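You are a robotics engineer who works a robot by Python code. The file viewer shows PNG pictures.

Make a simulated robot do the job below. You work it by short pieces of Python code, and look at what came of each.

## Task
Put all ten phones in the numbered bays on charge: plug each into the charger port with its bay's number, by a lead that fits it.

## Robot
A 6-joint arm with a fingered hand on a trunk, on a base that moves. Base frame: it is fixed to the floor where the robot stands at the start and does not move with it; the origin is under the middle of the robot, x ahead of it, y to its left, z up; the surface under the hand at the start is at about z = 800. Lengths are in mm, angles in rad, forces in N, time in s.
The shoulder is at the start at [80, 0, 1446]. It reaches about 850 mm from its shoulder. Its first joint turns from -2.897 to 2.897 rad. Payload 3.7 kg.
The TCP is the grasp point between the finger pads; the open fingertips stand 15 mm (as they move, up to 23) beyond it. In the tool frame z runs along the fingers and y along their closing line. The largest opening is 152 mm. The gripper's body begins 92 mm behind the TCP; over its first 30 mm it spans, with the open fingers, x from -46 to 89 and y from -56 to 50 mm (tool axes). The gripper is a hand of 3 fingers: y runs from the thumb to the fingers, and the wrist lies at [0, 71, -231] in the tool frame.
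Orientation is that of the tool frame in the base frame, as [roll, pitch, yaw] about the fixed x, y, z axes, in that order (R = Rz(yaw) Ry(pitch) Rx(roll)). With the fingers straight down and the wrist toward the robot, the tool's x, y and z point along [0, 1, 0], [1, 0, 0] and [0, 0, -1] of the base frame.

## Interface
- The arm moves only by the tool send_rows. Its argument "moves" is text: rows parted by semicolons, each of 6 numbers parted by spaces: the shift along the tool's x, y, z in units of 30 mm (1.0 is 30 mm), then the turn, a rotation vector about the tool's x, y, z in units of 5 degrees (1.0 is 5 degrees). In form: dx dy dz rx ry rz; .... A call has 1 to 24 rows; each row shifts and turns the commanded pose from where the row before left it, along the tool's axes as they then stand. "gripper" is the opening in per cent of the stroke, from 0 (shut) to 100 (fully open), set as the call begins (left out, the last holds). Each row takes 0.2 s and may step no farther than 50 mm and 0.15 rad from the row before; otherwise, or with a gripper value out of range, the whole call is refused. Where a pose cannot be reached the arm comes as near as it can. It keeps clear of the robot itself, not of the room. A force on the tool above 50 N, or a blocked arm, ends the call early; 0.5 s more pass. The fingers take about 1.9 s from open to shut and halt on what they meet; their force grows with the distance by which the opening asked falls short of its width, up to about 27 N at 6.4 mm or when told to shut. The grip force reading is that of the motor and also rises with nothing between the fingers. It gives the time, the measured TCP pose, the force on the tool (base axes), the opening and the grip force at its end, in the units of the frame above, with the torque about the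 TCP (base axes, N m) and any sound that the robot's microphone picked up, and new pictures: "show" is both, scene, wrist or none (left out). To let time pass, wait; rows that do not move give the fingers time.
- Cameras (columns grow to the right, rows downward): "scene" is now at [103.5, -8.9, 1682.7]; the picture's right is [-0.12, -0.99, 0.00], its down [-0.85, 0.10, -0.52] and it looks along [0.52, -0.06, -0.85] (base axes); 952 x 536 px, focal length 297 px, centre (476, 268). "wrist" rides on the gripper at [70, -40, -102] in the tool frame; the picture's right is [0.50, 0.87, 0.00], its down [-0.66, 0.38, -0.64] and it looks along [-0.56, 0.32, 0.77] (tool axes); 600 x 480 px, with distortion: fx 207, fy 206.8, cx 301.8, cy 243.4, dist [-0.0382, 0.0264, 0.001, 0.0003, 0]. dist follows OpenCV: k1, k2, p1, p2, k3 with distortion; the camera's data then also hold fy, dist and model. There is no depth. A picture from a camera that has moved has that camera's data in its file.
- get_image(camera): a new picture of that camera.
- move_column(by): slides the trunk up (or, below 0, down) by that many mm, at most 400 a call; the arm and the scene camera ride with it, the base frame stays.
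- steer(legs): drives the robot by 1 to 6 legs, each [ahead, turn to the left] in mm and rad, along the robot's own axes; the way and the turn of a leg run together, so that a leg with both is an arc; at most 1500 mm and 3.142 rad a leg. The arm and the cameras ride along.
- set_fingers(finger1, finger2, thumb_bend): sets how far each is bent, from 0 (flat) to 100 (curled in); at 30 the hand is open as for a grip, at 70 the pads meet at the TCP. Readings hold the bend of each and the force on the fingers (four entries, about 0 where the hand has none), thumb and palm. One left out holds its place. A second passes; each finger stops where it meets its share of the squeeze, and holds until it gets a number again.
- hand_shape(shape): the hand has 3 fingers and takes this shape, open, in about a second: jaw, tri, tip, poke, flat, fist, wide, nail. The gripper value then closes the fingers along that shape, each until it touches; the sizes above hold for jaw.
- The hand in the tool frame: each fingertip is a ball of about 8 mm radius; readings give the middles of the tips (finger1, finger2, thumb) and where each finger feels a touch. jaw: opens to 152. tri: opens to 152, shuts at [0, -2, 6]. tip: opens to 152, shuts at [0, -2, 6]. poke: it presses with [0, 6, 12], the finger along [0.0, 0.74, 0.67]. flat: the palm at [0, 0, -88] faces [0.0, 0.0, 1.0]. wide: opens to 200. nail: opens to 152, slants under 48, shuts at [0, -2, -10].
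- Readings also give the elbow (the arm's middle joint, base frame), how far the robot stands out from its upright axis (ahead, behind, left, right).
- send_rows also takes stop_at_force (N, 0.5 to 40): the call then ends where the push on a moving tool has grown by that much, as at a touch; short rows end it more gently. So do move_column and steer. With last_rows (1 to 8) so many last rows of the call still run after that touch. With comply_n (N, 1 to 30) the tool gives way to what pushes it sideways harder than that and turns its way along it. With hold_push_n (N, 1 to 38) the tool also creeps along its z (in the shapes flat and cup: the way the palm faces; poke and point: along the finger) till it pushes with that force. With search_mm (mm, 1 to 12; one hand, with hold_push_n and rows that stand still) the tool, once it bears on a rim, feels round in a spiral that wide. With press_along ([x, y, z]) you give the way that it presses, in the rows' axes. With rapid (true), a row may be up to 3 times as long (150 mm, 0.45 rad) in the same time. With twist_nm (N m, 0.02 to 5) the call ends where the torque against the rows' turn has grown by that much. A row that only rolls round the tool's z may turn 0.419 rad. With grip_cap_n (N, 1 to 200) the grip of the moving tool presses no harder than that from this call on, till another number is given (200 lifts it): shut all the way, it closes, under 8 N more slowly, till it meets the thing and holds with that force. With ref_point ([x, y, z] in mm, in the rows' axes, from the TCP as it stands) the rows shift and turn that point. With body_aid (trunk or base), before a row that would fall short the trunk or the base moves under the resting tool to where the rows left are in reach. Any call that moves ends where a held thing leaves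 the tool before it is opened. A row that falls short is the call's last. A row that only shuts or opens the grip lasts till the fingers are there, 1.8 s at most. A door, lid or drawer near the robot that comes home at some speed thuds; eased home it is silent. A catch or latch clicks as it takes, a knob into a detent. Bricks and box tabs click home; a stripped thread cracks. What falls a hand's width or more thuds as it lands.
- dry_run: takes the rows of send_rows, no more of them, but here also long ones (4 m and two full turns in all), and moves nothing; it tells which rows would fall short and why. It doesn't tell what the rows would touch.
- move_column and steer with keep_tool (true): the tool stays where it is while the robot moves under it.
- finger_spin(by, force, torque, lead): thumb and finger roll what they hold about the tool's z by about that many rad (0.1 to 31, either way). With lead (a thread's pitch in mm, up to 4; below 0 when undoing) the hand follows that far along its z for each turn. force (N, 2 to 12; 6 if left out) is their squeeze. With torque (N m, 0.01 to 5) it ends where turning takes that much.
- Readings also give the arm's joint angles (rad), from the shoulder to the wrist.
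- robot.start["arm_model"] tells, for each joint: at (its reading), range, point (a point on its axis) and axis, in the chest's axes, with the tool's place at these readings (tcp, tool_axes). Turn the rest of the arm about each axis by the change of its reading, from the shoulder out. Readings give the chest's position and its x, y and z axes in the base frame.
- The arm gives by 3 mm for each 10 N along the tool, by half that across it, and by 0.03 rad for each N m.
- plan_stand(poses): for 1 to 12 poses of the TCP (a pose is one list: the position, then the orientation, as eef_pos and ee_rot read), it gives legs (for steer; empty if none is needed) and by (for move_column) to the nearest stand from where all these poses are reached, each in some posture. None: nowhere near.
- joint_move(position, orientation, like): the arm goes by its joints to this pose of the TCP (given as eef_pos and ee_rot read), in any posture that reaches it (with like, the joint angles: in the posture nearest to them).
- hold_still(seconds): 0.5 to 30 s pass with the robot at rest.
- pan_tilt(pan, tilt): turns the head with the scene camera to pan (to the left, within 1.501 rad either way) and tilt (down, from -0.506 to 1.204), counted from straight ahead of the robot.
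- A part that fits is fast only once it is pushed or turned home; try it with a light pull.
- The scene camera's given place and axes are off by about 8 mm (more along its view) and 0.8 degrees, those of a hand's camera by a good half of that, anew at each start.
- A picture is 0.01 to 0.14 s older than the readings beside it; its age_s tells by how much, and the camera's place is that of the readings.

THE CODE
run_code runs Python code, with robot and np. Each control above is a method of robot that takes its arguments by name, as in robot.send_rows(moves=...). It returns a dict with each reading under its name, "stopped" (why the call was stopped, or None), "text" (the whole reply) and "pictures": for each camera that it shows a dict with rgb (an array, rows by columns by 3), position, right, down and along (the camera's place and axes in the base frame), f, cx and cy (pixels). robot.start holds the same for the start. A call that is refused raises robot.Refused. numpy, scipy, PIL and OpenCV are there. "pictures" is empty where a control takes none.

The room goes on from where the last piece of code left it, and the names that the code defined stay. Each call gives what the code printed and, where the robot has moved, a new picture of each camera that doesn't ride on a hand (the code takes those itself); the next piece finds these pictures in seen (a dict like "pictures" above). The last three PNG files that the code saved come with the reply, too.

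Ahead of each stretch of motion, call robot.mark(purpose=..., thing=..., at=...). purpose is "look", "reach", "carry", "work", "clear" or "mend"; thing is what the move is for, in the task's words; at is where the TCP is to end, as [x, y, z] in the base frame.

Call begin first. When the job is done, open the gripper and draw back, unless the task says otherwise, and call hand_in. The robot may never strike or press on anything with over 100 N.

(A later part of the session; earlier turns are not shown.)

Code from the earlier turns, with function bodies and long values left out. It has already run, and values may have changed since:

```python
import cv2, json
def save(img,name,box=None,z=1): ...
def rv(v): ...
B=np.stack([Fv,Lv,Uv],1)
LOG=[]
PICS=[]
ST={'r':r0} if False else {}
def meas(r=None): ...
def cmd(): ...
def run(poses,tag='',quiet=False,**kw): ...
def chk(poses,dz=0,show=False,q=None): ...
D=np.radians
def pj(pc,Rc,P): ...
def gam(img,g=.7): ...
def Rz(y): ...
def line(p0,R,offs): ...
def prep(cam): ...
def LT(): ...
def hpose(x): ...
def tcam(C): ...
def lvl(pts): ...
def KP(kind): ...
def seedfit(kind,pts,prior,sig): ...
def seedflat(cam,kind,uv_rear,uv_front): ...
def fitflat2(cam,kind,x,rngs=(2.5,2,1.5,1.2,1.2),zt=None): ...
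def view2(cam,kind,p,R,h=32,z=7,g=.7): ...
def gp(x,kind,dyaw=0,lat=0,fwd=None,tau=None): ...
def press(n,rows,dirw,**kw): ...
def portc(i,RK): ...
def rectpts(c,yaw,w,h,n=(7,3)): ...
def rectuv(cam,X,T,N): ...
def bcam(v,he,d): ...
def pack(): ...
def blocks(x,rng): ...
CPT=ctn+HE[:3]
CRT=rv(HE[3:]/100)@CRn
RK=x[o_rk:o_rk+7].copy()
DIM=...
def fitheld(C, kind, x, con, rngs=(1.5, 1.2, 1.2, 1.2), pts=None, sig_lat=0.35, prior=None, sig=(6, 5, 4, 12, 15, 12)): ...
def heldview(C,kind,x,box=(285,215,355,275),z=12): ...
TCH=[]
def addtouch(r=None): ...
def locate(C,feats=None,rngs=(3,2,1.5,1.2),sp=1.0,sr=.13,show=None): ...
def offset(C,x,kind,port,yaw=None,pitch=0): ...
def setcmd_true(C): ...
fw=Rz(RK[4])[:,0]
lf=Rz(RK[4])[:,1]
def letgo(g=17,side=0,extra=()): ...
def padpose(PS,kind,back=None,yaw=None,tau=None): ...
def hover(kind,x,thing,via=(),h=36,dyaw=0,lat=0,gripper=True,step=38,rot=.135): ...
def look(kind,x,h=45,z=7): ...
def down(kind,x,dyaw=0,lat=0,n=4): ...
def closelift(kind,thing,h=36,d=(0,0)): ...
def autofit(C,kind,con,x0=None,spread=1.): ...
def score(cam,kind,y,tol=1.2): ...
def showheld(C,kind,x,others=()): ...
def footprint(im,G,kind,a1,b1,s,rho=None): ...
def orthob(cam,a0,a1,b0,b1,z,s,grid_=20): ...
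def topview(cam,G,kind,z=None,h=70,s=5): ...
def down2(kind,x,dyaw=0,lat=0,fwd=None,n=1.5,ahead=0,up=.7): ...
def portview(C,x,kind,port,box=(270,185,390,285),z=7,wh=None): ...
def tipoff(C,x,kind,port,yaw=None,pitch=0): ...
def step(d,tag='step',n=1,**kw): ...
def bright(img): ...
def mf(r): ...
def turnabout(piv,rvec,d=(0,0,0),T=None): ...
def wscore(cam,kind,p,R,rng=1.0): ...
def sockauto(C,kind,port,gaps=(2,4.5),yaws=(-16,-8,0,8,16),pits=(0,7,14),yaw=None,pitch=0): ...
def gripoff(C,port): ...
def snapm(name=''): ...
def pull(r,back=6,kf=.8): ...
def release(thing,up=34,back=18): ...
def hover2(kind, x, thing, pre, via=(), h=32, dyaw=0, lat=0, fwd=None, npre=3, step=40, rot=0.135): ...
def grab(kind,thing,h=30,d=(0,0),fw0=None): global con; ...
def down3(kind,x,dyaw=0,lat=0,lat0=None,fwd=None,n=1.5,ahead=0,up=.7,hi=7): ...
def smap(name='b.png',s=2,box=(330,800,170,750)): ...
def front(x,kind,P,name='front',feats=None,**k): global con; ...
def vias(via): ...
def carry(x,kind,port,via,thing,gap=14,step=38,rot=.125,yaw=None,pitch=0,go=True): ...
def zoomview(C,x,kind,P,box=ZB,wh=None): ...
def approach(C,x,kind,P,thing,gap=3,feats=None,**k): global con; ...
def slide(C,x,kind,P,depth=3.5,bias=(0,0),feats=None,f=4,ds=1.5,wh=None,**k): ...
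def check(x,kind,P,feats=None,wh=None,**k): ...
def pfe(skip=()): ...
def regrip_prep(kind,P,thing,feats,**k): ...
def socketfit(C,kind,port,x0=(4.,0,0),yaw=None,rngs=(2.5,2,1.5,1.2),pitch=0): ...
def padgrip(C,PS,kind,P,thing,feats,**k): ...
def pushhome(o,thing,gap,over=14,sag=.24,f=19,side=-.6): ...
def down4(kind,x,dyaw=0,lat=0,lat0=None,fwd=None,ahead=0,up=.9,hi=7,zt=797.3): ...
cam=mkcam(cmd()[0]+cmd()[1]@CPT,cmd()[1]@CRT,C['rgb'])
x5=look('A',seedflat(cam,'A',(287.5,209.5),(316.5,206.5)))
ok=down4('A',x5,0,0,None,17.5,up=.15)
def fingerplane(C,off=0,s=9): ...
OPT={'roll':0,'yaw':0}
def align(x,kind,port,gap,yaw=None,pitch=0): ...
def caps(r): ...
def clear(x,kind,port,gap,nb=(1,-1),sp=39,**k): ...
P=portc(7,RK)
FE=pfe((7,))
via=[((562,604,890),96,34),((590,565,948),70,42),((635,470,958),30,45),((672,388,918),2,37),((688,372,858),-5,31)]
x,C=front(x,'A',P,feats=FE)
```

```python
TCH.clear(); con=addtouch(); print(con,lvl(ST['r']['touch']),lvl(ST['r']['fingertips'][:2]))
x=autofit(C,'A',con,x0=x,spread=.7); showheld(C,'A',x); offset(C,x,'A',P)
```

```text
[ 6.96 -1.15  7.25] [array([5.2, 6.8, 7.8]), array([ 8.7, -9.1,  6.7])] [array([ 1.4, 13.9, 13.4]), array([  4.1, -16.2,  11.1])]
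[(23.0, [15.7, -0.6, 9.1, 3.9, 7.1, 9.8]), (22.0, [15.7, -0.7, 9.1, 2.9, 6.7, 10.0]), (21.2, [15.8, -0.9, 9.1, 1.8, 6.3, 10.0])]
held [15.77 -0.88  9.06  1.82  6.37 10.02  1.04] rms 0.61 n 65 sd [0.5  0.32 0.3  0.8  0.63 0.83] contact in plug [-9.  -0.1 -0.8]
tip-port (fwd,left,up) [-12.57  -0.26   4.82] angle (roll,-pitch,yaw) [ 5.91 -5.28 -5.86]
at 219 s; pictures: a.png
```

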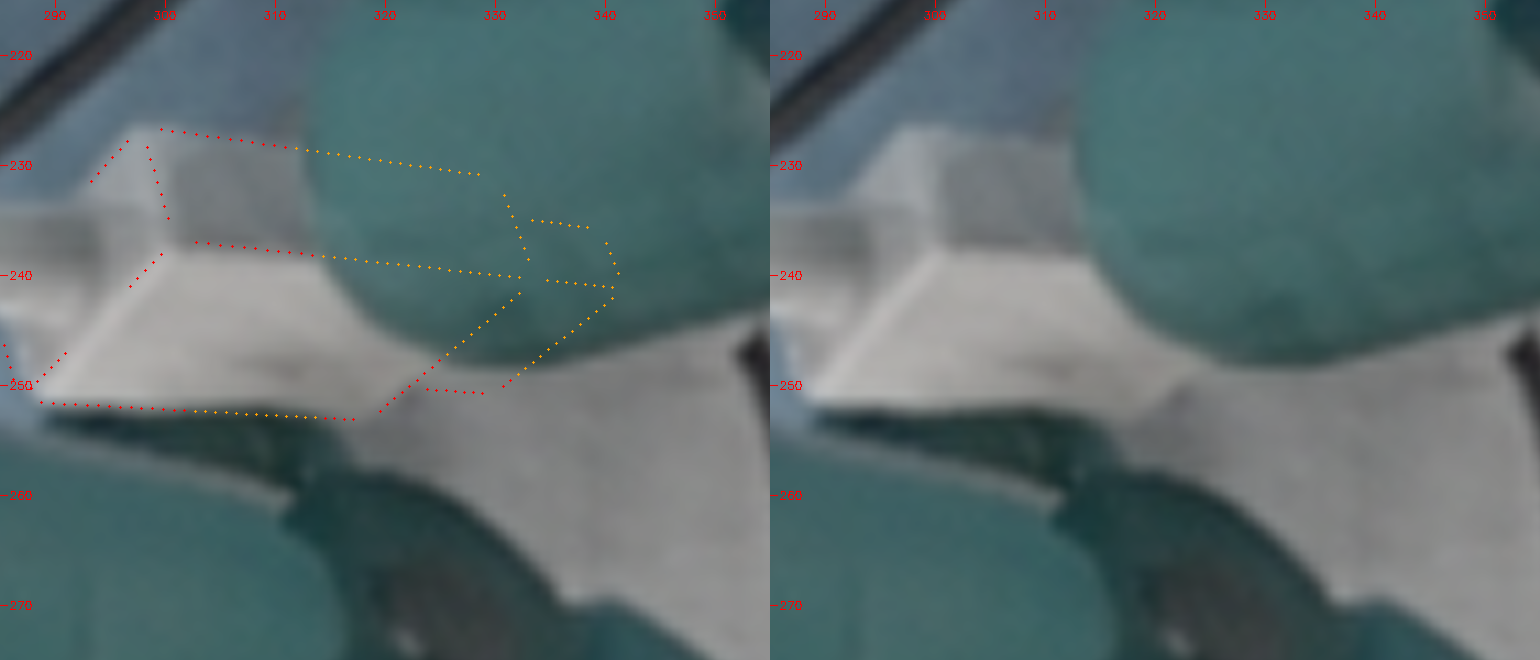

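```python
for rl in (3,5,6):
    for pt in (-4,0,4):
        for yw in (0,-3):
            OPT['roll']=rl; OPT['yaw']=yw; print(rl,pt,yw,end=' '); clear(x,'A',P,-1,pitch=D(pt))
OPT['yaw']=0
```

```text
3 -4 0 clearance (neighbour, face) left,right [(np.float64(-1.3), np.float64(3.2)), (np.float64(5.3), np.float64(3.5))]
3 -4 -3 clearance (neighbour, face) left,right [(np.float64(-1.6), np.float64(1.2)), (np.float64(6.0), np.float64(5.2))]
3 0 0 clearance (neighbour, face) left,right [(np.float64(-2.2), np.float64(4.0)), (np.float64(4.4), np.float64(5.0))]
3 0 -3 clearance (neighbour, face) left,right [(np.float64(-2.5), np.float64(2.0)), (np.float64(5.0), np.float64(6.7))]
3 4 0 clearance (neighbour, face) left,right [(np.float64(-3.2), np.float64(4.7)), (np.float64(3.5), np.float64(6.4))]
3 4 -3 clearance (neighbour, face) left,right [(np.float64(-3.4), np.float64(2.8)), (np.float64(4.1), np.float64(8.1))]
5 -4 0 clearance (neighbour, face) left,right [(np.float64(-0.2), np.float64(3.1)), (np.float64(4.4), np.float64(3.6))]
5 -4 -3 clearance (neighbour, face) left,right [(np.float64(-0.6), np.float64(1.2)), (np.float64(5.0), np.float64(5.4))]
5 0 0 clearance (neighbour, face) left,right [(np.float64(-1.2), np.float64(4.0)), (np.float64(3.5), np.float64(5.0))]
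5 0 -3 clearance (neighbour, face) left,right [(np.float64(-1.5), np.float64(2.1)), (np.float64(4.1), np.float64(6.8))]
5 4 0 clearance (neighbour, face) left,right [(np.float64(-2.2), np.float64(4.8)), (np.float64(2.6), np.float64(6.3))]
5 4 -3 clearance (neighbour, face) left,right [(np.float64(-2.4), np.float64(2.9)), (np.float64(3.1), np.float64(8.1))]
6 -4 0 clearance (neighbour, face) left,right [(np.float64(0.3), np.float64(3.0)), (np.float64(3.9), np.float64(3.7))]
6 -4 -3 clearance (neighbour, face) left,right [(np.float64(-0.1), np.float64(1.1)), (np.float64(4.5), np.float64(5.4))]
6 0 0 clearance (neighbour, face) left,right [(np.float64(-0.6), np.float64(4.0)), (np.float64(3.0), np.float64(5.0))]
6 0 -3 clearance (neighbour, face) left,right [(np.float64(-0.9), np.float64(2.1)), (np.float64(3.6), np.float64(6.8))]
6 4 0 clearance (neighbour, face) left,right [(np.float64(-1.6), np.float64(4.9)), (np.float64(2.1), np.float64(6.3))]
6 4 -3 clearance (neighbour, face) left,right [(np.float64(-1.8), np.float64(3.0)), (np.float64(2.6), np.float64(8.1))]
at 219 s; pictures: none, as the robot has not moved
```

```python
def align(x,kind,port,gap,yaw=None,pitch=0):
    R0=Rz(RK[4] if yaw is None else yaw)@rv([0,-pitch,0]); Rw=R0@Rz(D(OPT['yaw']))@rv([0,-D(OPT.get('pitch',0)),0])@rv([D(OPT['roll']),0,0]); p,R=hpose(x); Rt=Rw@R.T; tip=p+R[:,0]*DIM[kind][3]
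    return np.array(port)-R0[:,0]*gap-Rt@tip,Rt
OPT.update(roll=5.5,yaw=0,pitch=-3)
x,C=approach(C,x,'A',P,'USB plug into charger port 7',gap=3.5,feats=FE); print(ST['r']['finger forces'],mf(ST['r']),lvl(ST['r']['touch']))
zoomview(C,x,'A',P,box=(290,210,370,275))
```

```text
held [16.48 -0.93  8.84  1.64  6.11 12.05  1.05] rms 0.65 n 72 sd [0.48 0.31 0.29 0.66 0.6  0.73] contact in plug [-9.5 -0.2 -0.8]
locate [-0.47 -0.05 -0.47  0.06  0.   -0.02] sd [0.25 0.13 0.23] rms 0.2 [('P4', 11), ('P5', 24), ('P9', 5)]
tip-port (fwd,left,up) [-3.75 -1.41  0.74] angle (roll,-pitch,yaw) [ 6.58  3.15 -0.36]
[12.0, 11.8, 0.0, 0.0, 0.1, 0.0] [ 0.31 -0.74  0.3 ] [array([5.4, 7.1, 8.2]), array([ 9.2, -9.8,  5.5])]
at 221 s; pictures: scene, a.png
```

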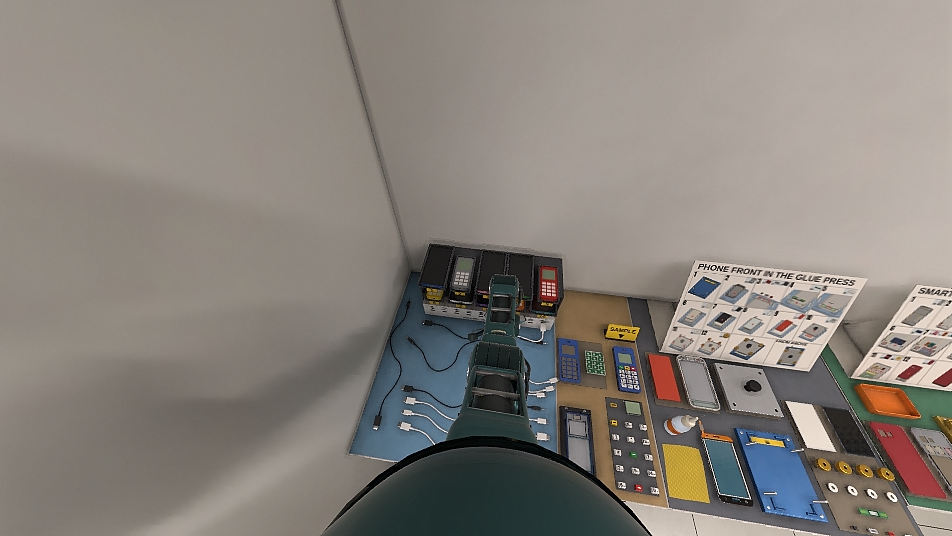

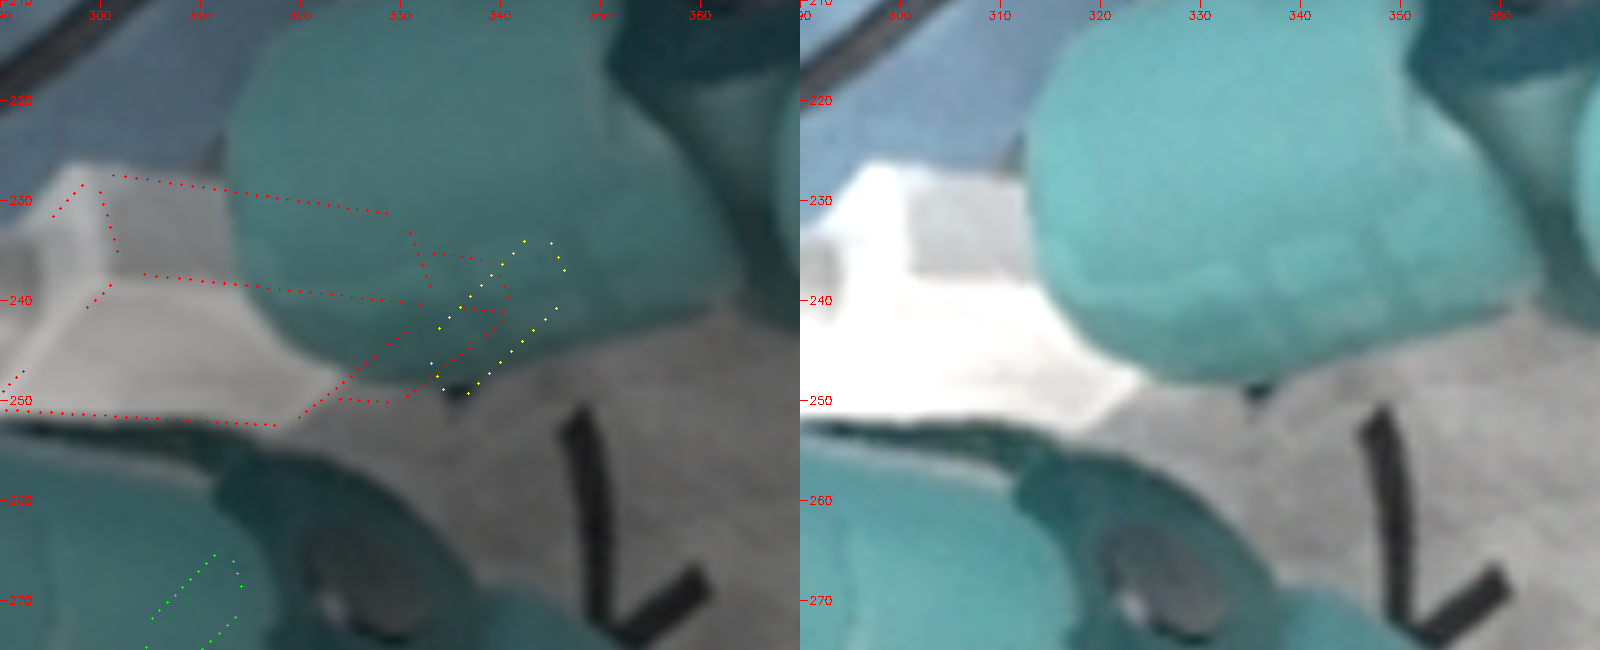

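```python
def slide(C,x,kind,P,depth=4.5,bias=(0,.3),feats=None,ds=1.5,wh=None,sag=.15,**k):
    setcmd_true(C); o=tipoff(C,x,kind,P,**k); p,R=cmd(); Rw=Rz(k.get('yaw') or RK[4])@rv([0,-k.get('pitch',0),0]); n=int(np.ceil((depth-o[0]-.6)/ds)); dd=np.r_[.6,np.linspace(.6,depth-o[0],n+1)[1:],depth-o[0],depth-o[0]]
    r=run(line(p,R,[Rw@[d,bias[0]-o[1],bias[1]-o[2]+sag*max(0,d+o[0])] for d in dd]),'slide'); x3,C=check(x,kind,P,feats,wh,**k); print(lvl(r['touch'])); return x3,C
x3,C=slide(C,x,'A',P,feats=FE)
```

```text
slide t 223.5 stop None p [721.81 369.42 829.3 ] err [-4.14 -1.02 -1.94] rerr [-0.14 -0.1   0.61] F [-5.22  1.26 -1.  ] ff [17.4, 12.1, 0.0, 0.0, 0.1, 0.0] zc 1445.9
locate [-0.41  0.17 -0.54  0.04  0.   -0.02] sd [0.21 0.12 0.19] rms 0.18 [('P4', 11), ('P5', 24), ('P9', 11)]
held [16.48 -0.94  8.94  1.61  6.56 12.47  1.05] rms 0.61 n 77 sd [0.47 0.3  0.27 0.6  0.56 0.71] contact in plug [-9.5 -0.2 -0.8]
tip-port (fwd,left,up) [ 0.84 -0.45 -0.22] angle (roll,-pitch,yaw) [7.94 2.73 0.12]
force [-5.15  0.71 -0.42] None
[array([5.7, 7.6, 8.1]), array([ 7.7, -9.1,  5.6])]
at 224 s; pictures: scene, a.png
```

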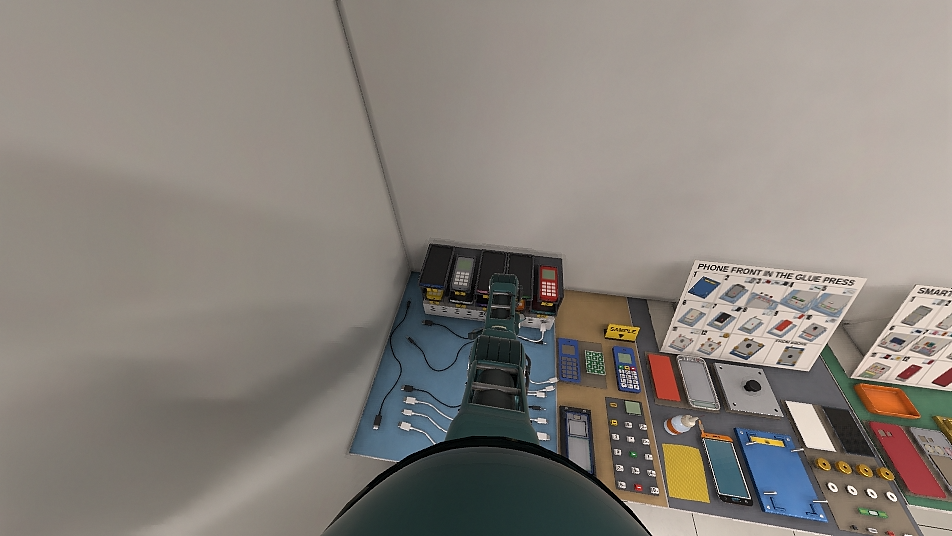

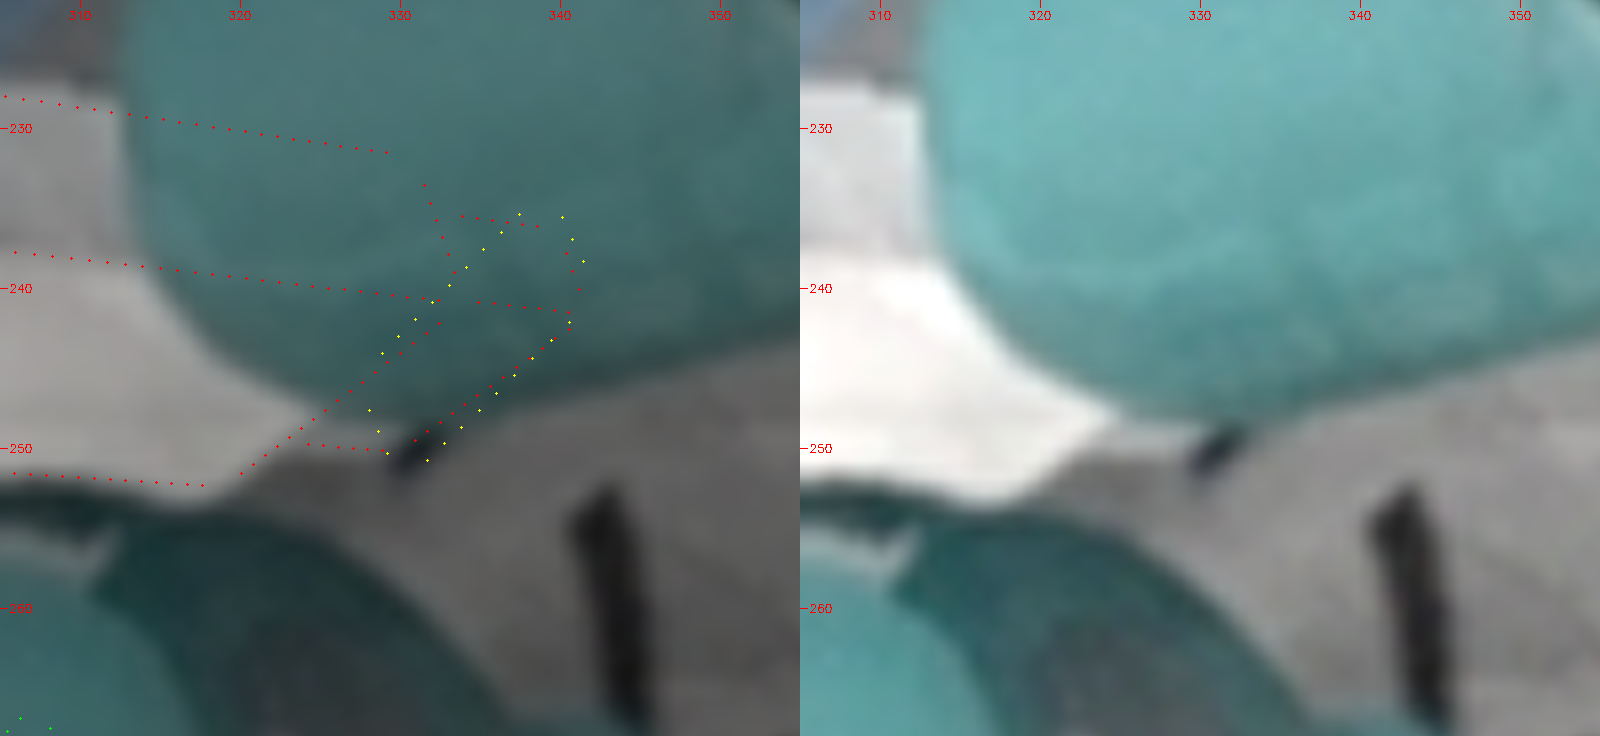

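```python
p,R=cmd(); piv=p+R@(hpose(x3)[0]+hpose(x3)[1][:,0]*8.8)
T1=turnabout(piv,fw*D(-2.2),(-3,.2,-.1)); T2=turnabout(piv,fw*D(-4.5),(-3,.4,-.1)); T3=turnabout(piv,fw*D(-4.5),(-1.5,.4,.1)); T4=turnabout(piv,fw*D(-4.5),(0,.4,.3))
r=run([T1,T2,T2,T3,T4,T4,T4],'roll',stop_at_force=None) if 0 else run([T1,T2,T2,T3,T4,T4,T4],'roll')
x3,C=check(x3,'A',P,FE); print(lvl(r['touch']))
```

```text
roll t 225.0 stop None p [723.71 369.59 830.2 ] err [-2.23 -0.79 -1.28] rerr [ 0.06 -0.04 -0.06] F [-2.91 -0.66 -1.  ] ff [15.0, 13.5, 0.0, 0.0, 0.0, 0.1] zc 1446.3
locate [-0.5   0.06 -0.12 -0.    0.    0.01] sd [0.46 0.14 0.35] rms 0.14 [('P4', 6), ('P5', 24)]
held [16.32 -0.7   8.59  3.1   4.25 12.79  1.06] rms 0.71 n 59 sd [0.5  0.32 0.29 0.79 0.63 0.76] contact in plug [-9.3 -0.2 -0.8]
tip-port (fwd,left,up) [ 1.81 -0.18 -0.39] angle (roll,-pitch,yaw) [4.08 5.31 0.43]
force [-3.12 -0.66 -1.  ] None
[array([5.6, 7.7, 8.3]), array([ 7.1, -8.5,  6.9])]
at 225 s; pictures: scene, a.png
```

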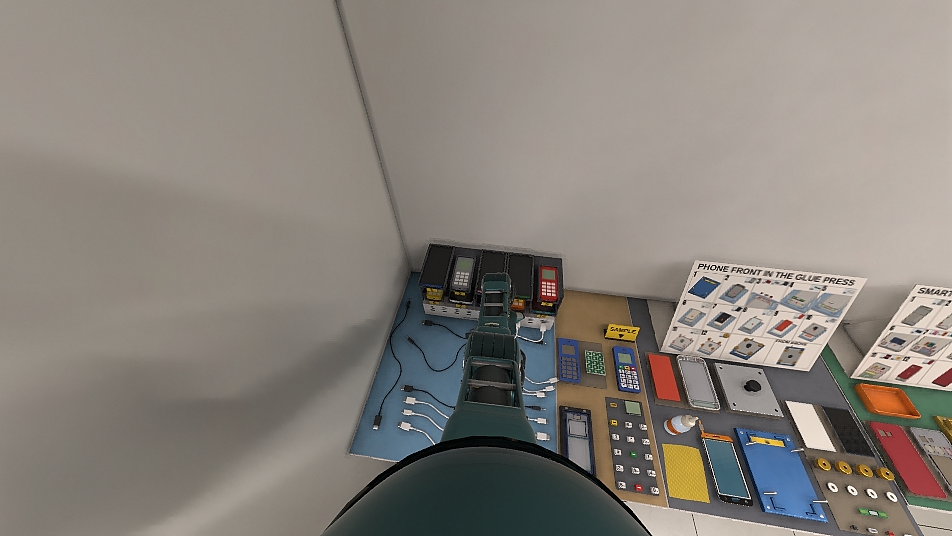

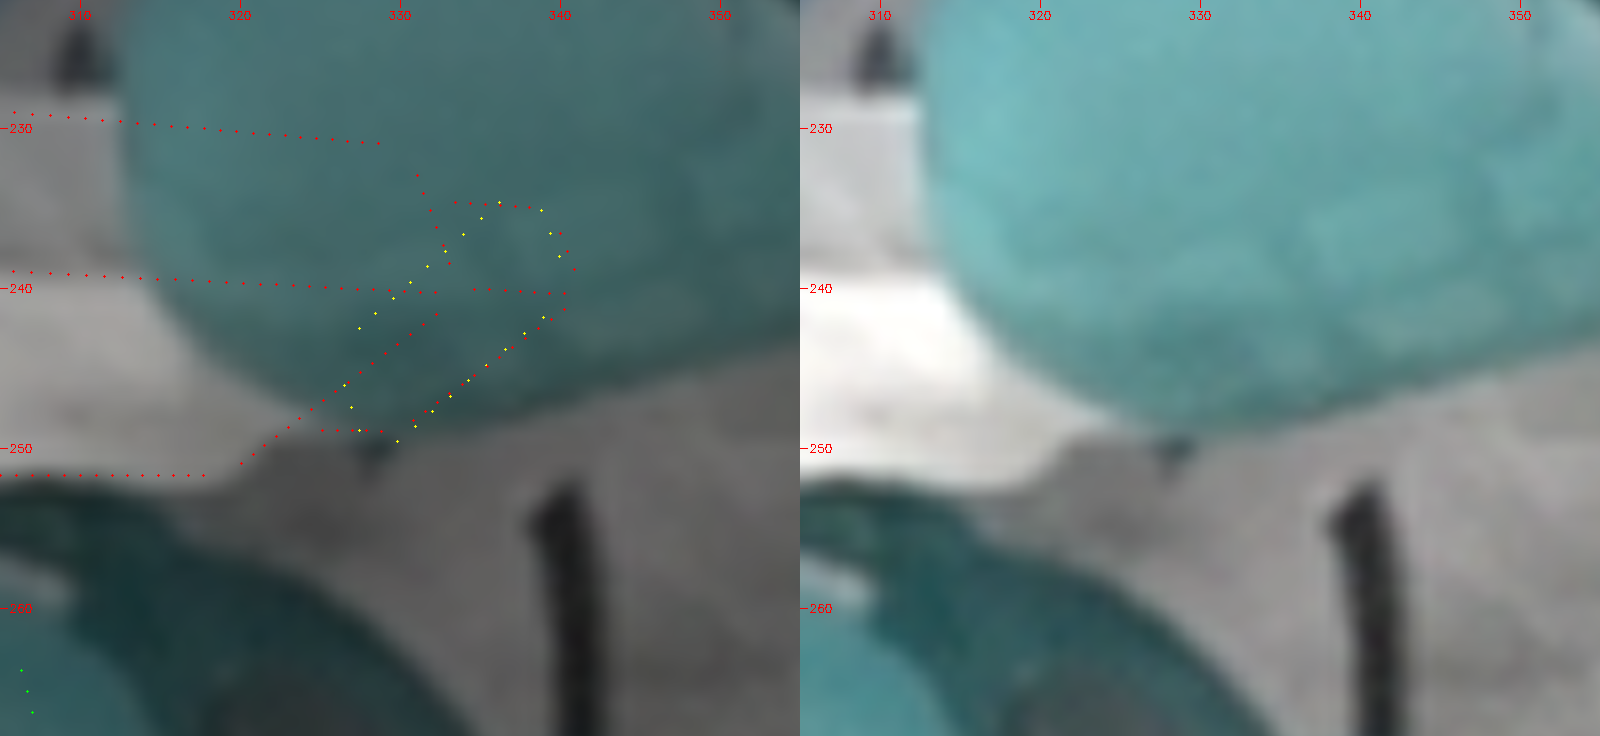

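```python
p,R=cmd(); piv=p+R@(hpose(x3)[0]+hpose(x3)[1][:,0]*8.8)-fw*2
T1=turnabout(piv,fw*D(-1),(.8,-.4,-.8)); T2=turnabout(piv,fw*D(-1.5),(2.4,-.5,-.8)); T3=turnabout(piv,fw*D(-1.5),(4,-.5,-.6))
r=run([T1,T2,T3,T3,T3],'in')
x3,C=check(x3,'A',P,FE); print(lvl(r['touch']))
```

```text
in t 226.2 stop None p [724.3  370.03 831.  ] err [-5.65  0.28  0.12] rerr [ 0.07 -0.1  -0.27] F [-11.32   0.4    4.3 ] ff [18.6, 21.4, 0.1, 0.1, 0.0, 0.0] zc 1446.6
locate [-0.49 -0.52 -0.33 -0.    0.    0.  ] sd [0.85 0.15 0.59] rms 0.19 [('P5', 24)]
held [16.05 -0.53  8.65  4.37  4.37 12.78  1.06] rms 0.69 n 55 sd [0.5  0.32 0.29 0.88 0.69 0.77] contact in plug [-9.  -0.2 -0.9]
tip-port (fwd,left,up) [ 2.53 -0.23 -0.64] angle (roll,-pitch,yaw) [2.71 5.34 1.35]
force [-11.1    0.44   3.71] None
[array([5.5, 7.7, 8.7]), array([ 8.1, -9.5,  7.1])]
at 226 s; pictures: scene, a.png
```

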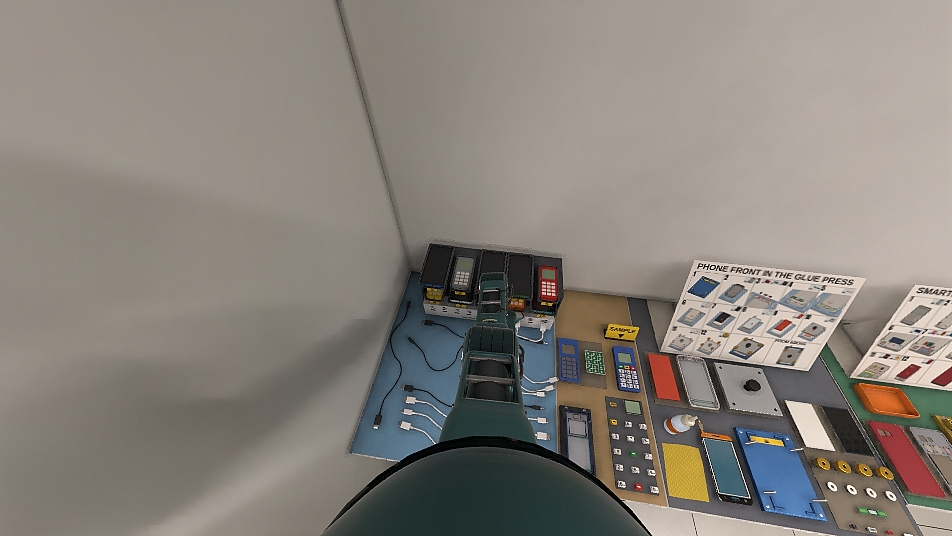

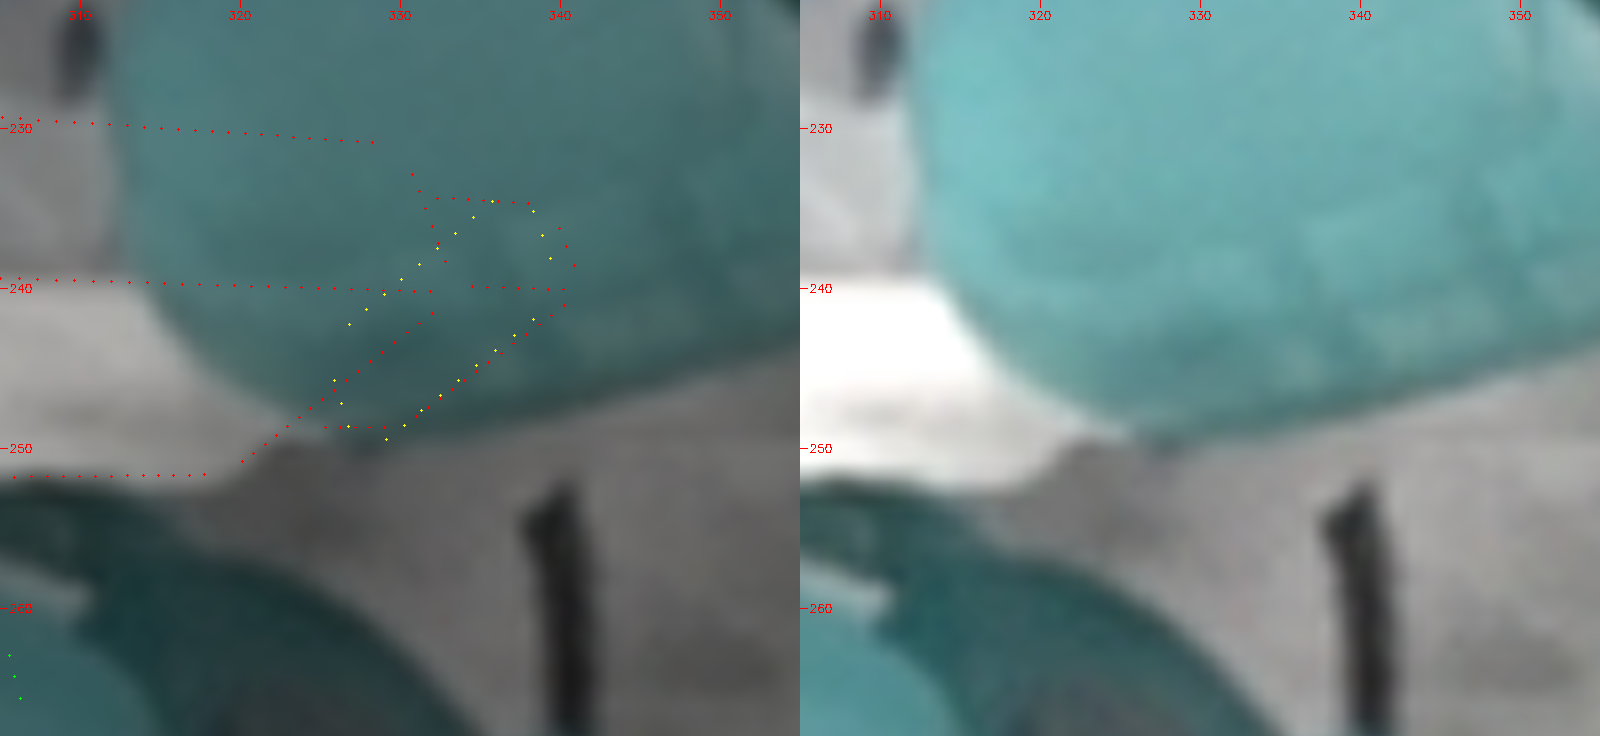

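```python
p,R=cmd(); piv=p+R@(hpose(x3)[0]+hpose(x3)[1][:,0]*8.8)-fw*5
T1=turnabout(piv,fw*D(2),(-1.2,0,.2)); T2=turnabout(piv,fw*D(4),(-1.8,0,.2))
r=run([T1,T2,T2,T2],'in')
x3,C=check(x3,'A',P,FE); print(lvl(r['touch']))
```

```text
in t 227.1 stop None p [723.82 371.53 827.2 ] err [-4.33  1.42 -3.86] rerr [-0.32 -0.04  0.33] F [-6.24 -0.23 -2.  ] ff [19.5, 13.3, 0.0, 0.1, 0.0, 0.0] zc 1444.2
locate [ 0.26 -0.42  0.16  0.05 -0.   -0.02] sd [0.2  0.11 0.18] rms 0.18 [('P4', 7), ('P5', 24), ('P9', 8)]
held [15.92 -1.1   9.52  1.57  9.53 13.54  1.03] rms 0.62 n 62 sd [0.46 0.29 0.27 0.67 0.67 0.85] contact in plug [-9.1 -0.1 -1. ]
tip-port (fwd,left,up) [ 2.37 -0.39 -0.81] angle (roll,-pitch,yaw) [ 6.74 -0.16  0.28]
force [-6.3   0.56 -3.2 ] None
[array([6.4, 8.4, 9.9]), array([ 7.9, -9. ,  6.7])]
at 227 s; pictures: scene, a.png
```

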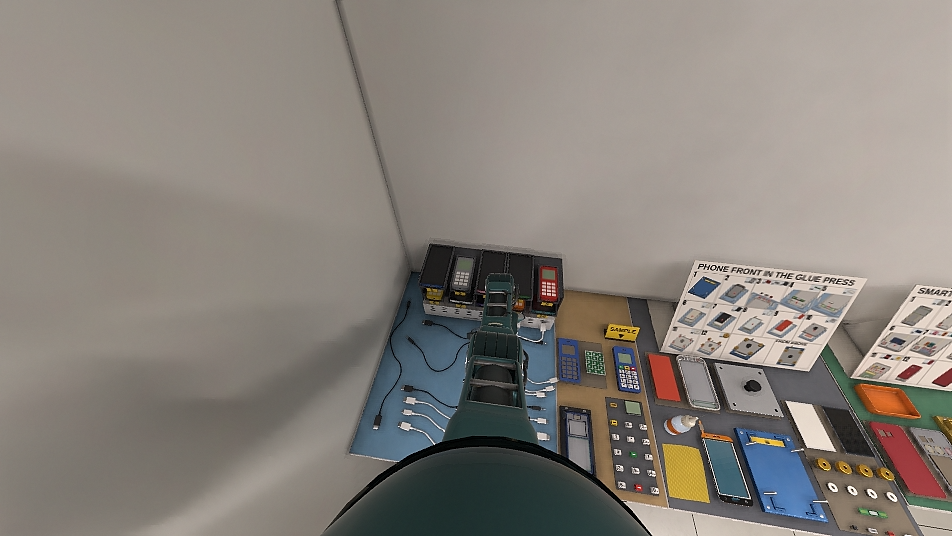

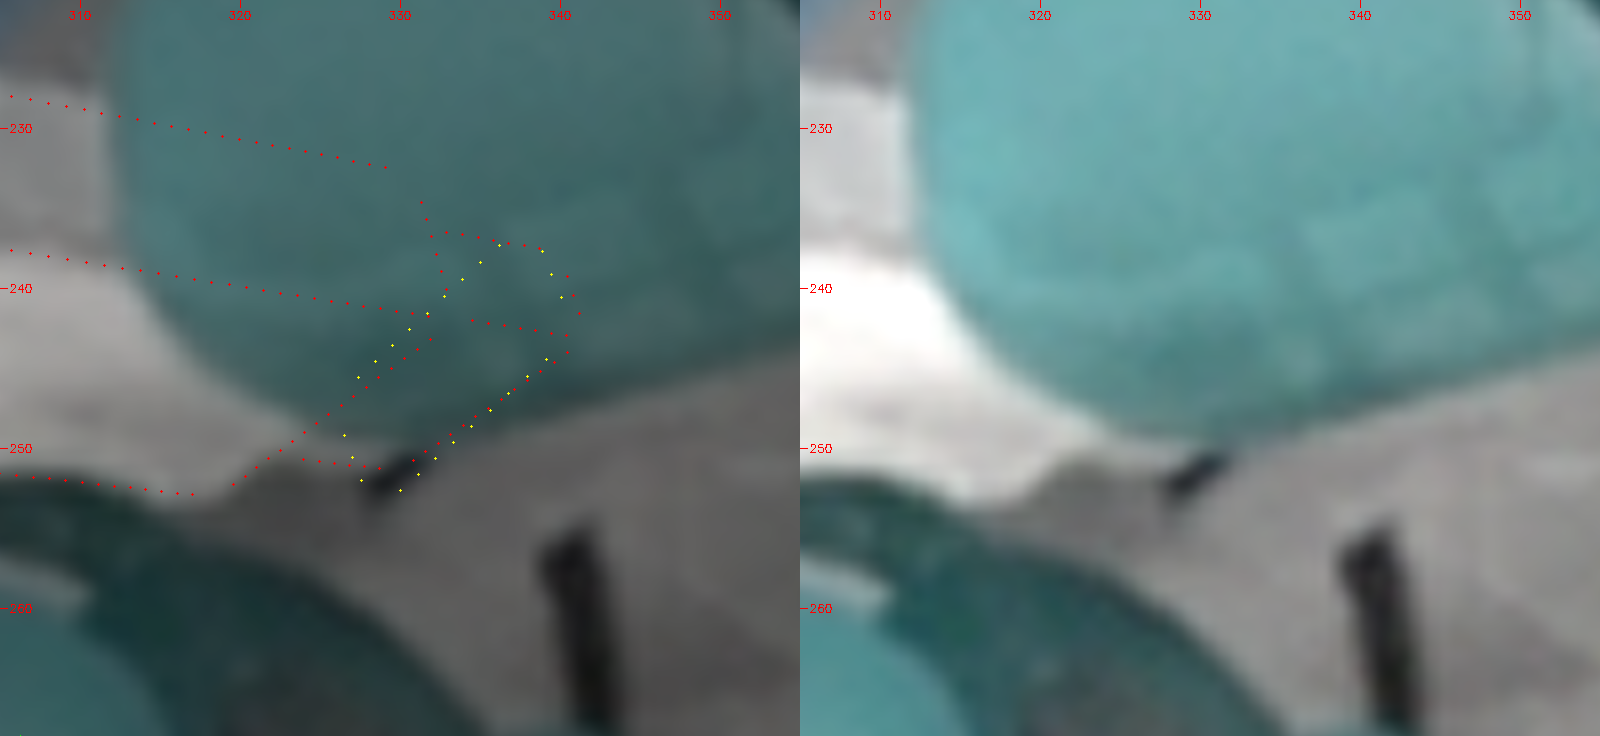

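```python
r=ST['r']; print(r['text'][:1500])
C=snapm('state'); save(cv2.resize(gam(C['rgb'],.7),(1500,1200),interpolation=cv2.INTER_CUBIC),'a.png'); print(cmd()[0],meas()[0])
for l in LOG[-6:]: print(l['t'],(B.T@np.array(l['contact_force'])).round(1),(B.T@np.array(l['torque'])).round(3),l['finger forces'],l['chest position'],l['fingertips'][:2])
```

```text
t: 227.1
eef_pos: [736.6, -345.5, 827.2]
ee_rot: [2.778, 0.123, 0.625]
contact_force: [-4.0, 4.8, -2.0]
mean force: [-3.41, 5.33, -3.2]
torque: [-0.27, 0.05, 0.28]
gripper_width: 23.4
finger_force: 16.1
shape: fingers
bend: [72.0, 70.0, 100.0]
finger forces: [19.5, 13.3, 0.0, 0.1, 0.0, 0.0]
fingertips: [[14.0, 9.1, -12.1], [-16.2, 9.1, -7.6], [0.3, 30.1, -39.7]]
touch: [[8.4, 10.5, -5.4], [-9.0, 10.2, -1.8], -]
joint angles: [0.019, 0.625, 0.0, 0.592, -0.106, -1.559, 0.073]
elbow: [607.3, -133.7, 1190.9]
joints allow a turn about the tool's z of: [2.793, -2.967]
trunk travel left (down, up): [-807.0, 33.0]
robot x, y, heading: [417.9, 112.0, -0.89]
stands out: [588.0, 268.0, 304.0, 304.0]
chest position: [417.7, 113.1, 1444.2]
chest axes: [[0.6263, -0.7796, 0.0007], [0.7796, 0.6263, -0.0002], [-0.0003, 0.0006, 1.0]]
head pan, tilt: [0.098, 0.902]
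[728.15 370.11 831.06] [723.82 371.53 827.2 ]
219.2 [ 0.8  0.5 -0.2] [ 0.    0.   -0.01] [11.9, 11.8, 0.0, 0.0, 0.0, 0.0] [417.5, 110.3, 1446.3] [[13.9, 7.9, -10.9], [-16.2, 9.1, -7.6]]
221.4 [ 0.3 -0.7  0.3] [-0.02 -0.02 -0.02] [12.0, 11.8, 0.0, 0.0, 0.1, 0.0] [417.7, 110.3, 1446.3] [[13.9, 7.9, -10.9], [-16.2, 9.1, -7.6]]
223.5 [-5.2  1.3 -1. ] [-0.1  -0.26  0.34] [17.4, 12.1, 0.0, 0.0, 0.1, 0.0] [418.1, 112.1, 1445.9] [[13.9, 7.9, -10.9], [-16.2, 9.1, -7.6]]
225.0 [-2.9 -0.7 -1. ] [-0.02 -0.09  0.04] [15.0, 13.5, 0.0, 0.0, 0.0, 0.1] [417.5, 110.7, 1446.3] [[14.0, 9.1, -12.1], [-16.2, 9.1, -7.6]]
226.2 [-11.3   0.4   4.3] [ 0.1  -0.47 -0.19] [18.6, 21.4, 0.1, 0.1, 0.0, 0.0] [415.0, 113.5, 1446.6] [[14.0, 9.1, -12.1], [-16.2, 9.1, -7.6]]
227.1 [-6.2 -0.2 -2. ] [-0.2  -0.18  0.28] [19.5, 13.3, 0.0, 0.1, 0.0, 0.0] [417.7, 113.1, 1444.2] [[14.0, 9.1, -12.1], [-16.2, 9.1, -7.6]]
at 227 s; pictures: a.png
```

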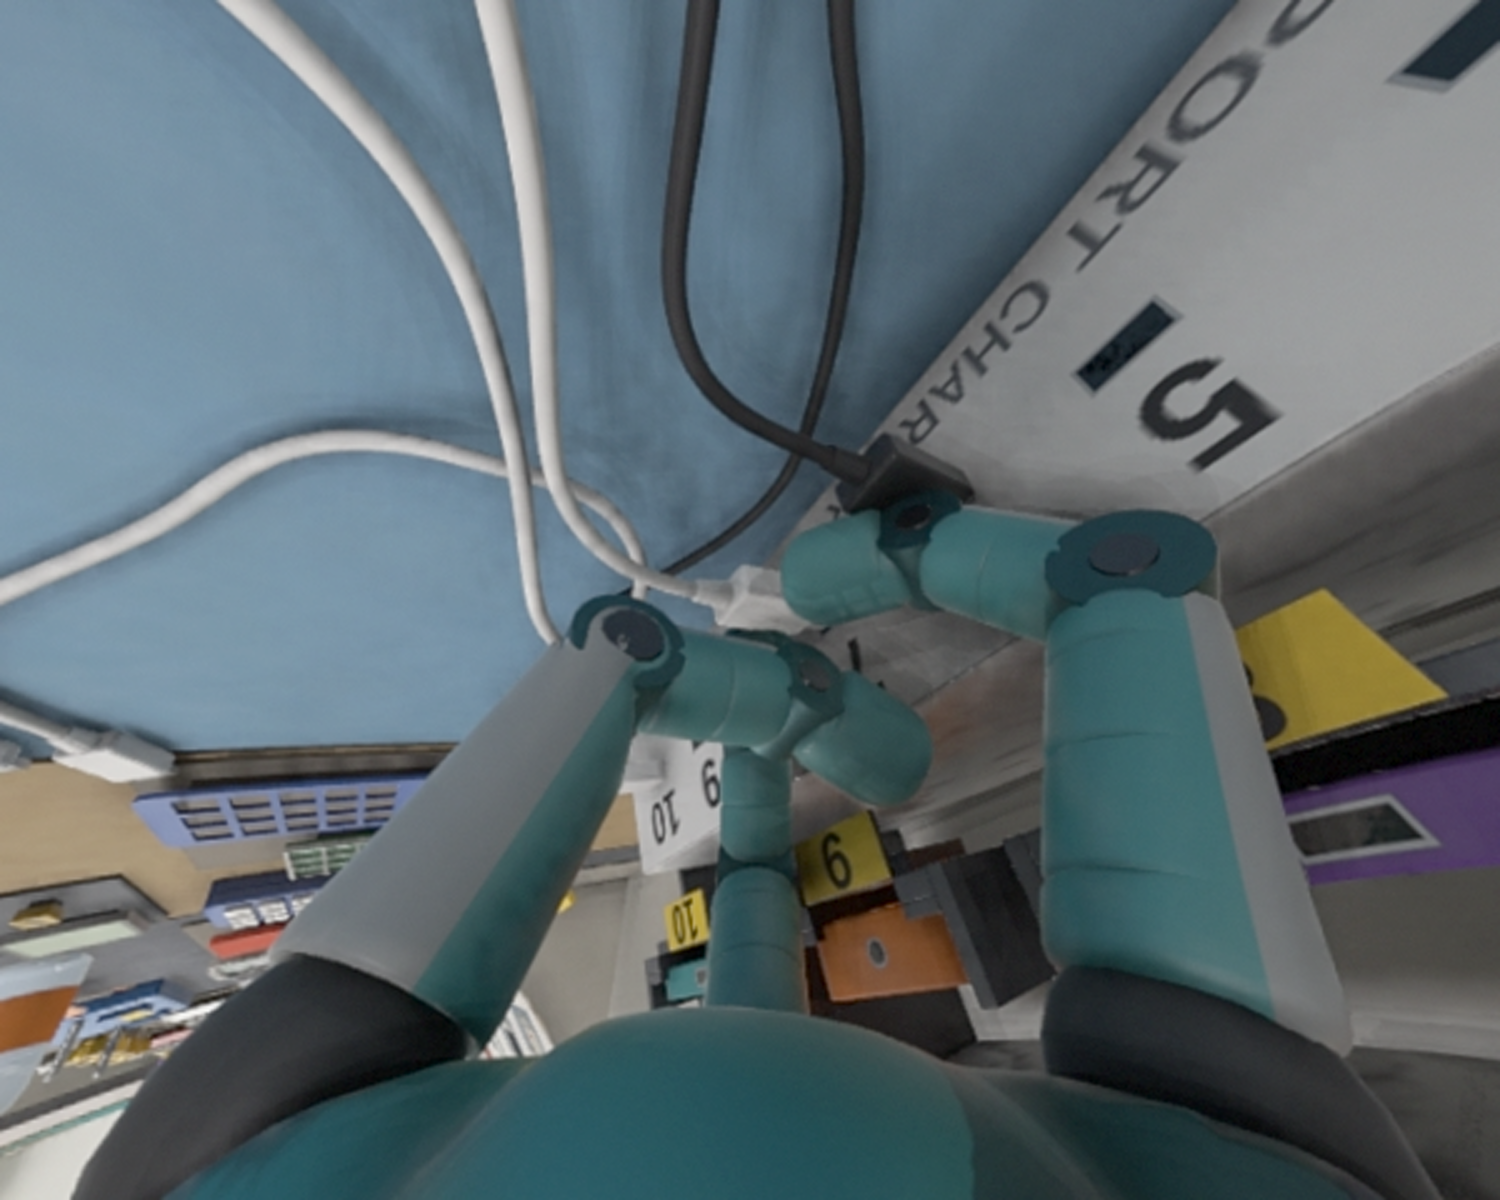

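```python
for l in LOG:
    F=B.T@np.array(l.get('mean force',l['contact_force'])); T=B.T@np.array(l['torque'])
    if F[0]<-2 and meas(l)[0][0]>700:
        p,R=meas(l); print(l['t'],'p',p,'F',F.round(1),'T',T.round(2),'y,z',(np.array([-T[2],T[1]])/F[0]*1000).round(0),'tau',np.degrees(np.arcsin(R[0,2])).round(1),l['finger forces'][:2],l['bend'])
```

```text
93.6 p [727.24 408.83 826.8 ] F [-6.5 -3.   0.3] T [ 0.01 -0.05 -0.03] y,z [-5.  7.] tau 25.8 [14.8, 16.3] [73.0, 70.0, 100.0]
94.4 p [727.18 408.75 827.3 ] F [-4.5 -1.2 -0.5] T [-0.02 -0.03  0.  ] y,z [0. 7.] tau 25.9 [8.5, 9.7] [73.0, 70.0, 100.0]
94.9 p [727.18 408.75 827.3 ] F [-3.9 -1.1 -0.8] T [-0.04 -0.05 -0.01] y,z [-3. 12.] tau 25.9 [8.3, 9.8] [73.0, 70.0, 99.0]
95.4 p [726.33 408.14 828.4 ] F [-2.9 -0.7 -1.3] T [ 0.01 -0.01 -0.01] y,z [-3.  2.] tau 26.0 [7.9, 8.9] [73.0, 70.0, 100.0]
106.1 p [717.14 406.39 841.4 ] F [-11.4  -0.    1. ] T [-0.03  0.05 -0.01] y,z [-1. -4.] tau 29.0 [12.1, 10.5] [65.0, 64.0, 100.0]
108.0 p [723.31 407.18 839.  ] F [-13.3   1.2   1.8] T [0.   0.05 0.01] y,z [ 1. -4.] tau 29.0 [14.0, 11.5] [65.0, 64.0, 100.0]
144.4 p [724.17 250.81 827.4 ] F [-2.4  0.8 -0.1] T [-0.   -0.04 -0.02] y,z [-8. 15.] tau 33.9 [13.6, 13.2] [71.0, 72.0, 100.0]
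145.6 p [725.12 251.72 825.  ] F [-2.3 -1.5  1. ] T [-0.01 -0.07 -0.03] y,z [-13.  31.] tau 34.1 [13.4, 14.3] [71.0, 72.0, 100.0]
146.8 p [726.36 252.66 827.8 ] F [-4.4 -2.1 -0.2] T [ 0.01 -0.01 -0.02] y,z [-5.  1.] tau 33.7 [14.4, 15.9] [71.0, 72.0, 100.0]
147.8 p [726.44 252.6  827.8 ] F [-5.  -0.2 -0. ] T [-0.03 -0.    0.  ] y,z [0. 1.] tau 33.8 [15.1, 15.4] [71.0, 72.0, 100.0]
148.9 p [727.09 250.83 828.3 ] F [-4.7  1.2 -0.4] T [-0.01 -0.04  0.01] y,z [2. 9.] tau 33.3 [15.6, 14.3] [71.0, 72.0, 100.0]
149.4 p [727.11 250.69 828.7 ] F [-2.   1.4 -0.8] T [-0.01 -0.02  0.05] y,z [25.  8.] tau 33.6 [14.8, 12.8] [71.0, 72.0, 100.0]
156.5 p [723.75 252.4  838.9 ] F [-15.6  -0.7   5.3] T [ 0.03  0.   -0.01] y,z [-1. -0.] tau 29.5 [12.8, 14.8] [63.0, 66.0, 100.0]
157.4 p [725.42 251.62 841.  ] F [-12.8   2.1  -1.5] T [-0.01  0.11  0.06] y,z [ 5. -8.] tau 29.3 [13.9, 11.0] [64.0, 65.0, 100.0]
179.9 p [725.42 330.11 825.7 ] F [-3.9 -1.1 -0.3] T [-0.01 -0.01  0.01] y,z [3. 2.] tau 28.6 [13.0, 13.9] [71.0, 71.0, 100.0]
181.2 p [725.39 329.75 829.  ] F [-6.3  0.9 -1. ] T [ 0.04 -0.04 -0.09] y,z [-14.   7.] tau 28.6 [13.9, 16.1] [71.0, 71.0, 100.0]
189.7 p [723.5  330.07 842.7 ] F [-14.2  -0.    2.5] T [0.02 0.11 0.03] y,z [ 2. -8.] tau 28.9 [13.1, 12.9] [64.0, 64.0, 100.0]
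223.5 p [721.81 369.42 829.3 ] F [-5.2  0.7 -0.4] T [-0.1  -0.25  0.34] y,z [66. 49.] tau 20.7 [17.4, 12.1] [72.0, 70.0, 100.0]
225.0 p [723.71 369.59 830.2 ] F [-3.1 -0.7 -1. ] T [-0.02 -0.09  0.04] y,z [13. 28.] tau 20.5 [15.0, 13.5] [72.0, 70.0, 100.0]
226.2 p [724.3  370.03 831.  ] F [-11.1   0.4   3.7] T [ 0.1  -0.47 -0.19] y,z [-17.  42.] tau 20.5 [18.6, 21.4] [72.0, 70.0, 100.0]
227.1 p [723.82 371.53 827.2 ] F [-6.3  0.6 -3.2] T [-0.2  -0.18  0.28] y,z [44. 29.] tau 20.6 [19.5, 13.3] [72.0, 70.0, 100.0]
at 227 s; pictures: none, as the robot has not moved
```

```python
def where(r):
    F=mf(r); T=B.T@np.array(r['torque']); print('F',F,'T',T.round(2),'acts at y,z',(np.array([-T[2],T[1]])/min(F[0],-1)*1000).round(0))
p,R=cmd(); piv=p+R@LT()@con
ps=[turnabout(piv,-lf*D(11)*s+fw*D(-3.5)*min(1,1.5*s),(-1*min(1,2*s),0,-2.3*s)) for s in (.25,.5,.75,1)]
print(chk(ps)[:2])
r=run(ps+[ps[-1]]*2,'lean'); where(r)
x3,C=check(x3,'A',P,FE); print(lvl(r['touch']))
```

```text
(np.float64(0.441), np.float64(0.0))
lean t 228.4 stop None p [726.5  367.81 827.4 ] err [-1.92 -1.87  0.11] rerr [ 0.33  0.18 -0.04] F [-2.49 -1.74  1.5 ] ff [15.9, 14.7, 0.1, 0.0, 0.0, 0.0] zc 1446.7
F [-2.59 -2.18  1.48] T [ 0.09 -0.01  0.01] acts at y,z [4. 4.]
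locate [-0.08  0.71 -0.34 -0.01  0.    0.  ] sd [0.84 0.15 0.41] rms 0.17 [('P5', 24)]
held [14.8  -0.51  7.76  5.45  2.03  9.54  1.01] rms 0.56 n 60 sd [0.49 0.32 0.31 1.03 0.76 0.99] contact in plug [-7.7 -0.  -0.4]
tip-port (fwd,left,up) [ 2.07 -0.32  0.13] angle (roll,-pitch,yaw) [ 0.01 -2.92  2.66]
force [-2.59 -2.18  1.48] None
[array([ 4.6, 10.9,  9.8]), array([  8. , -11.1,   6.3])]
at 228 s; pictures: scene, a.png
```

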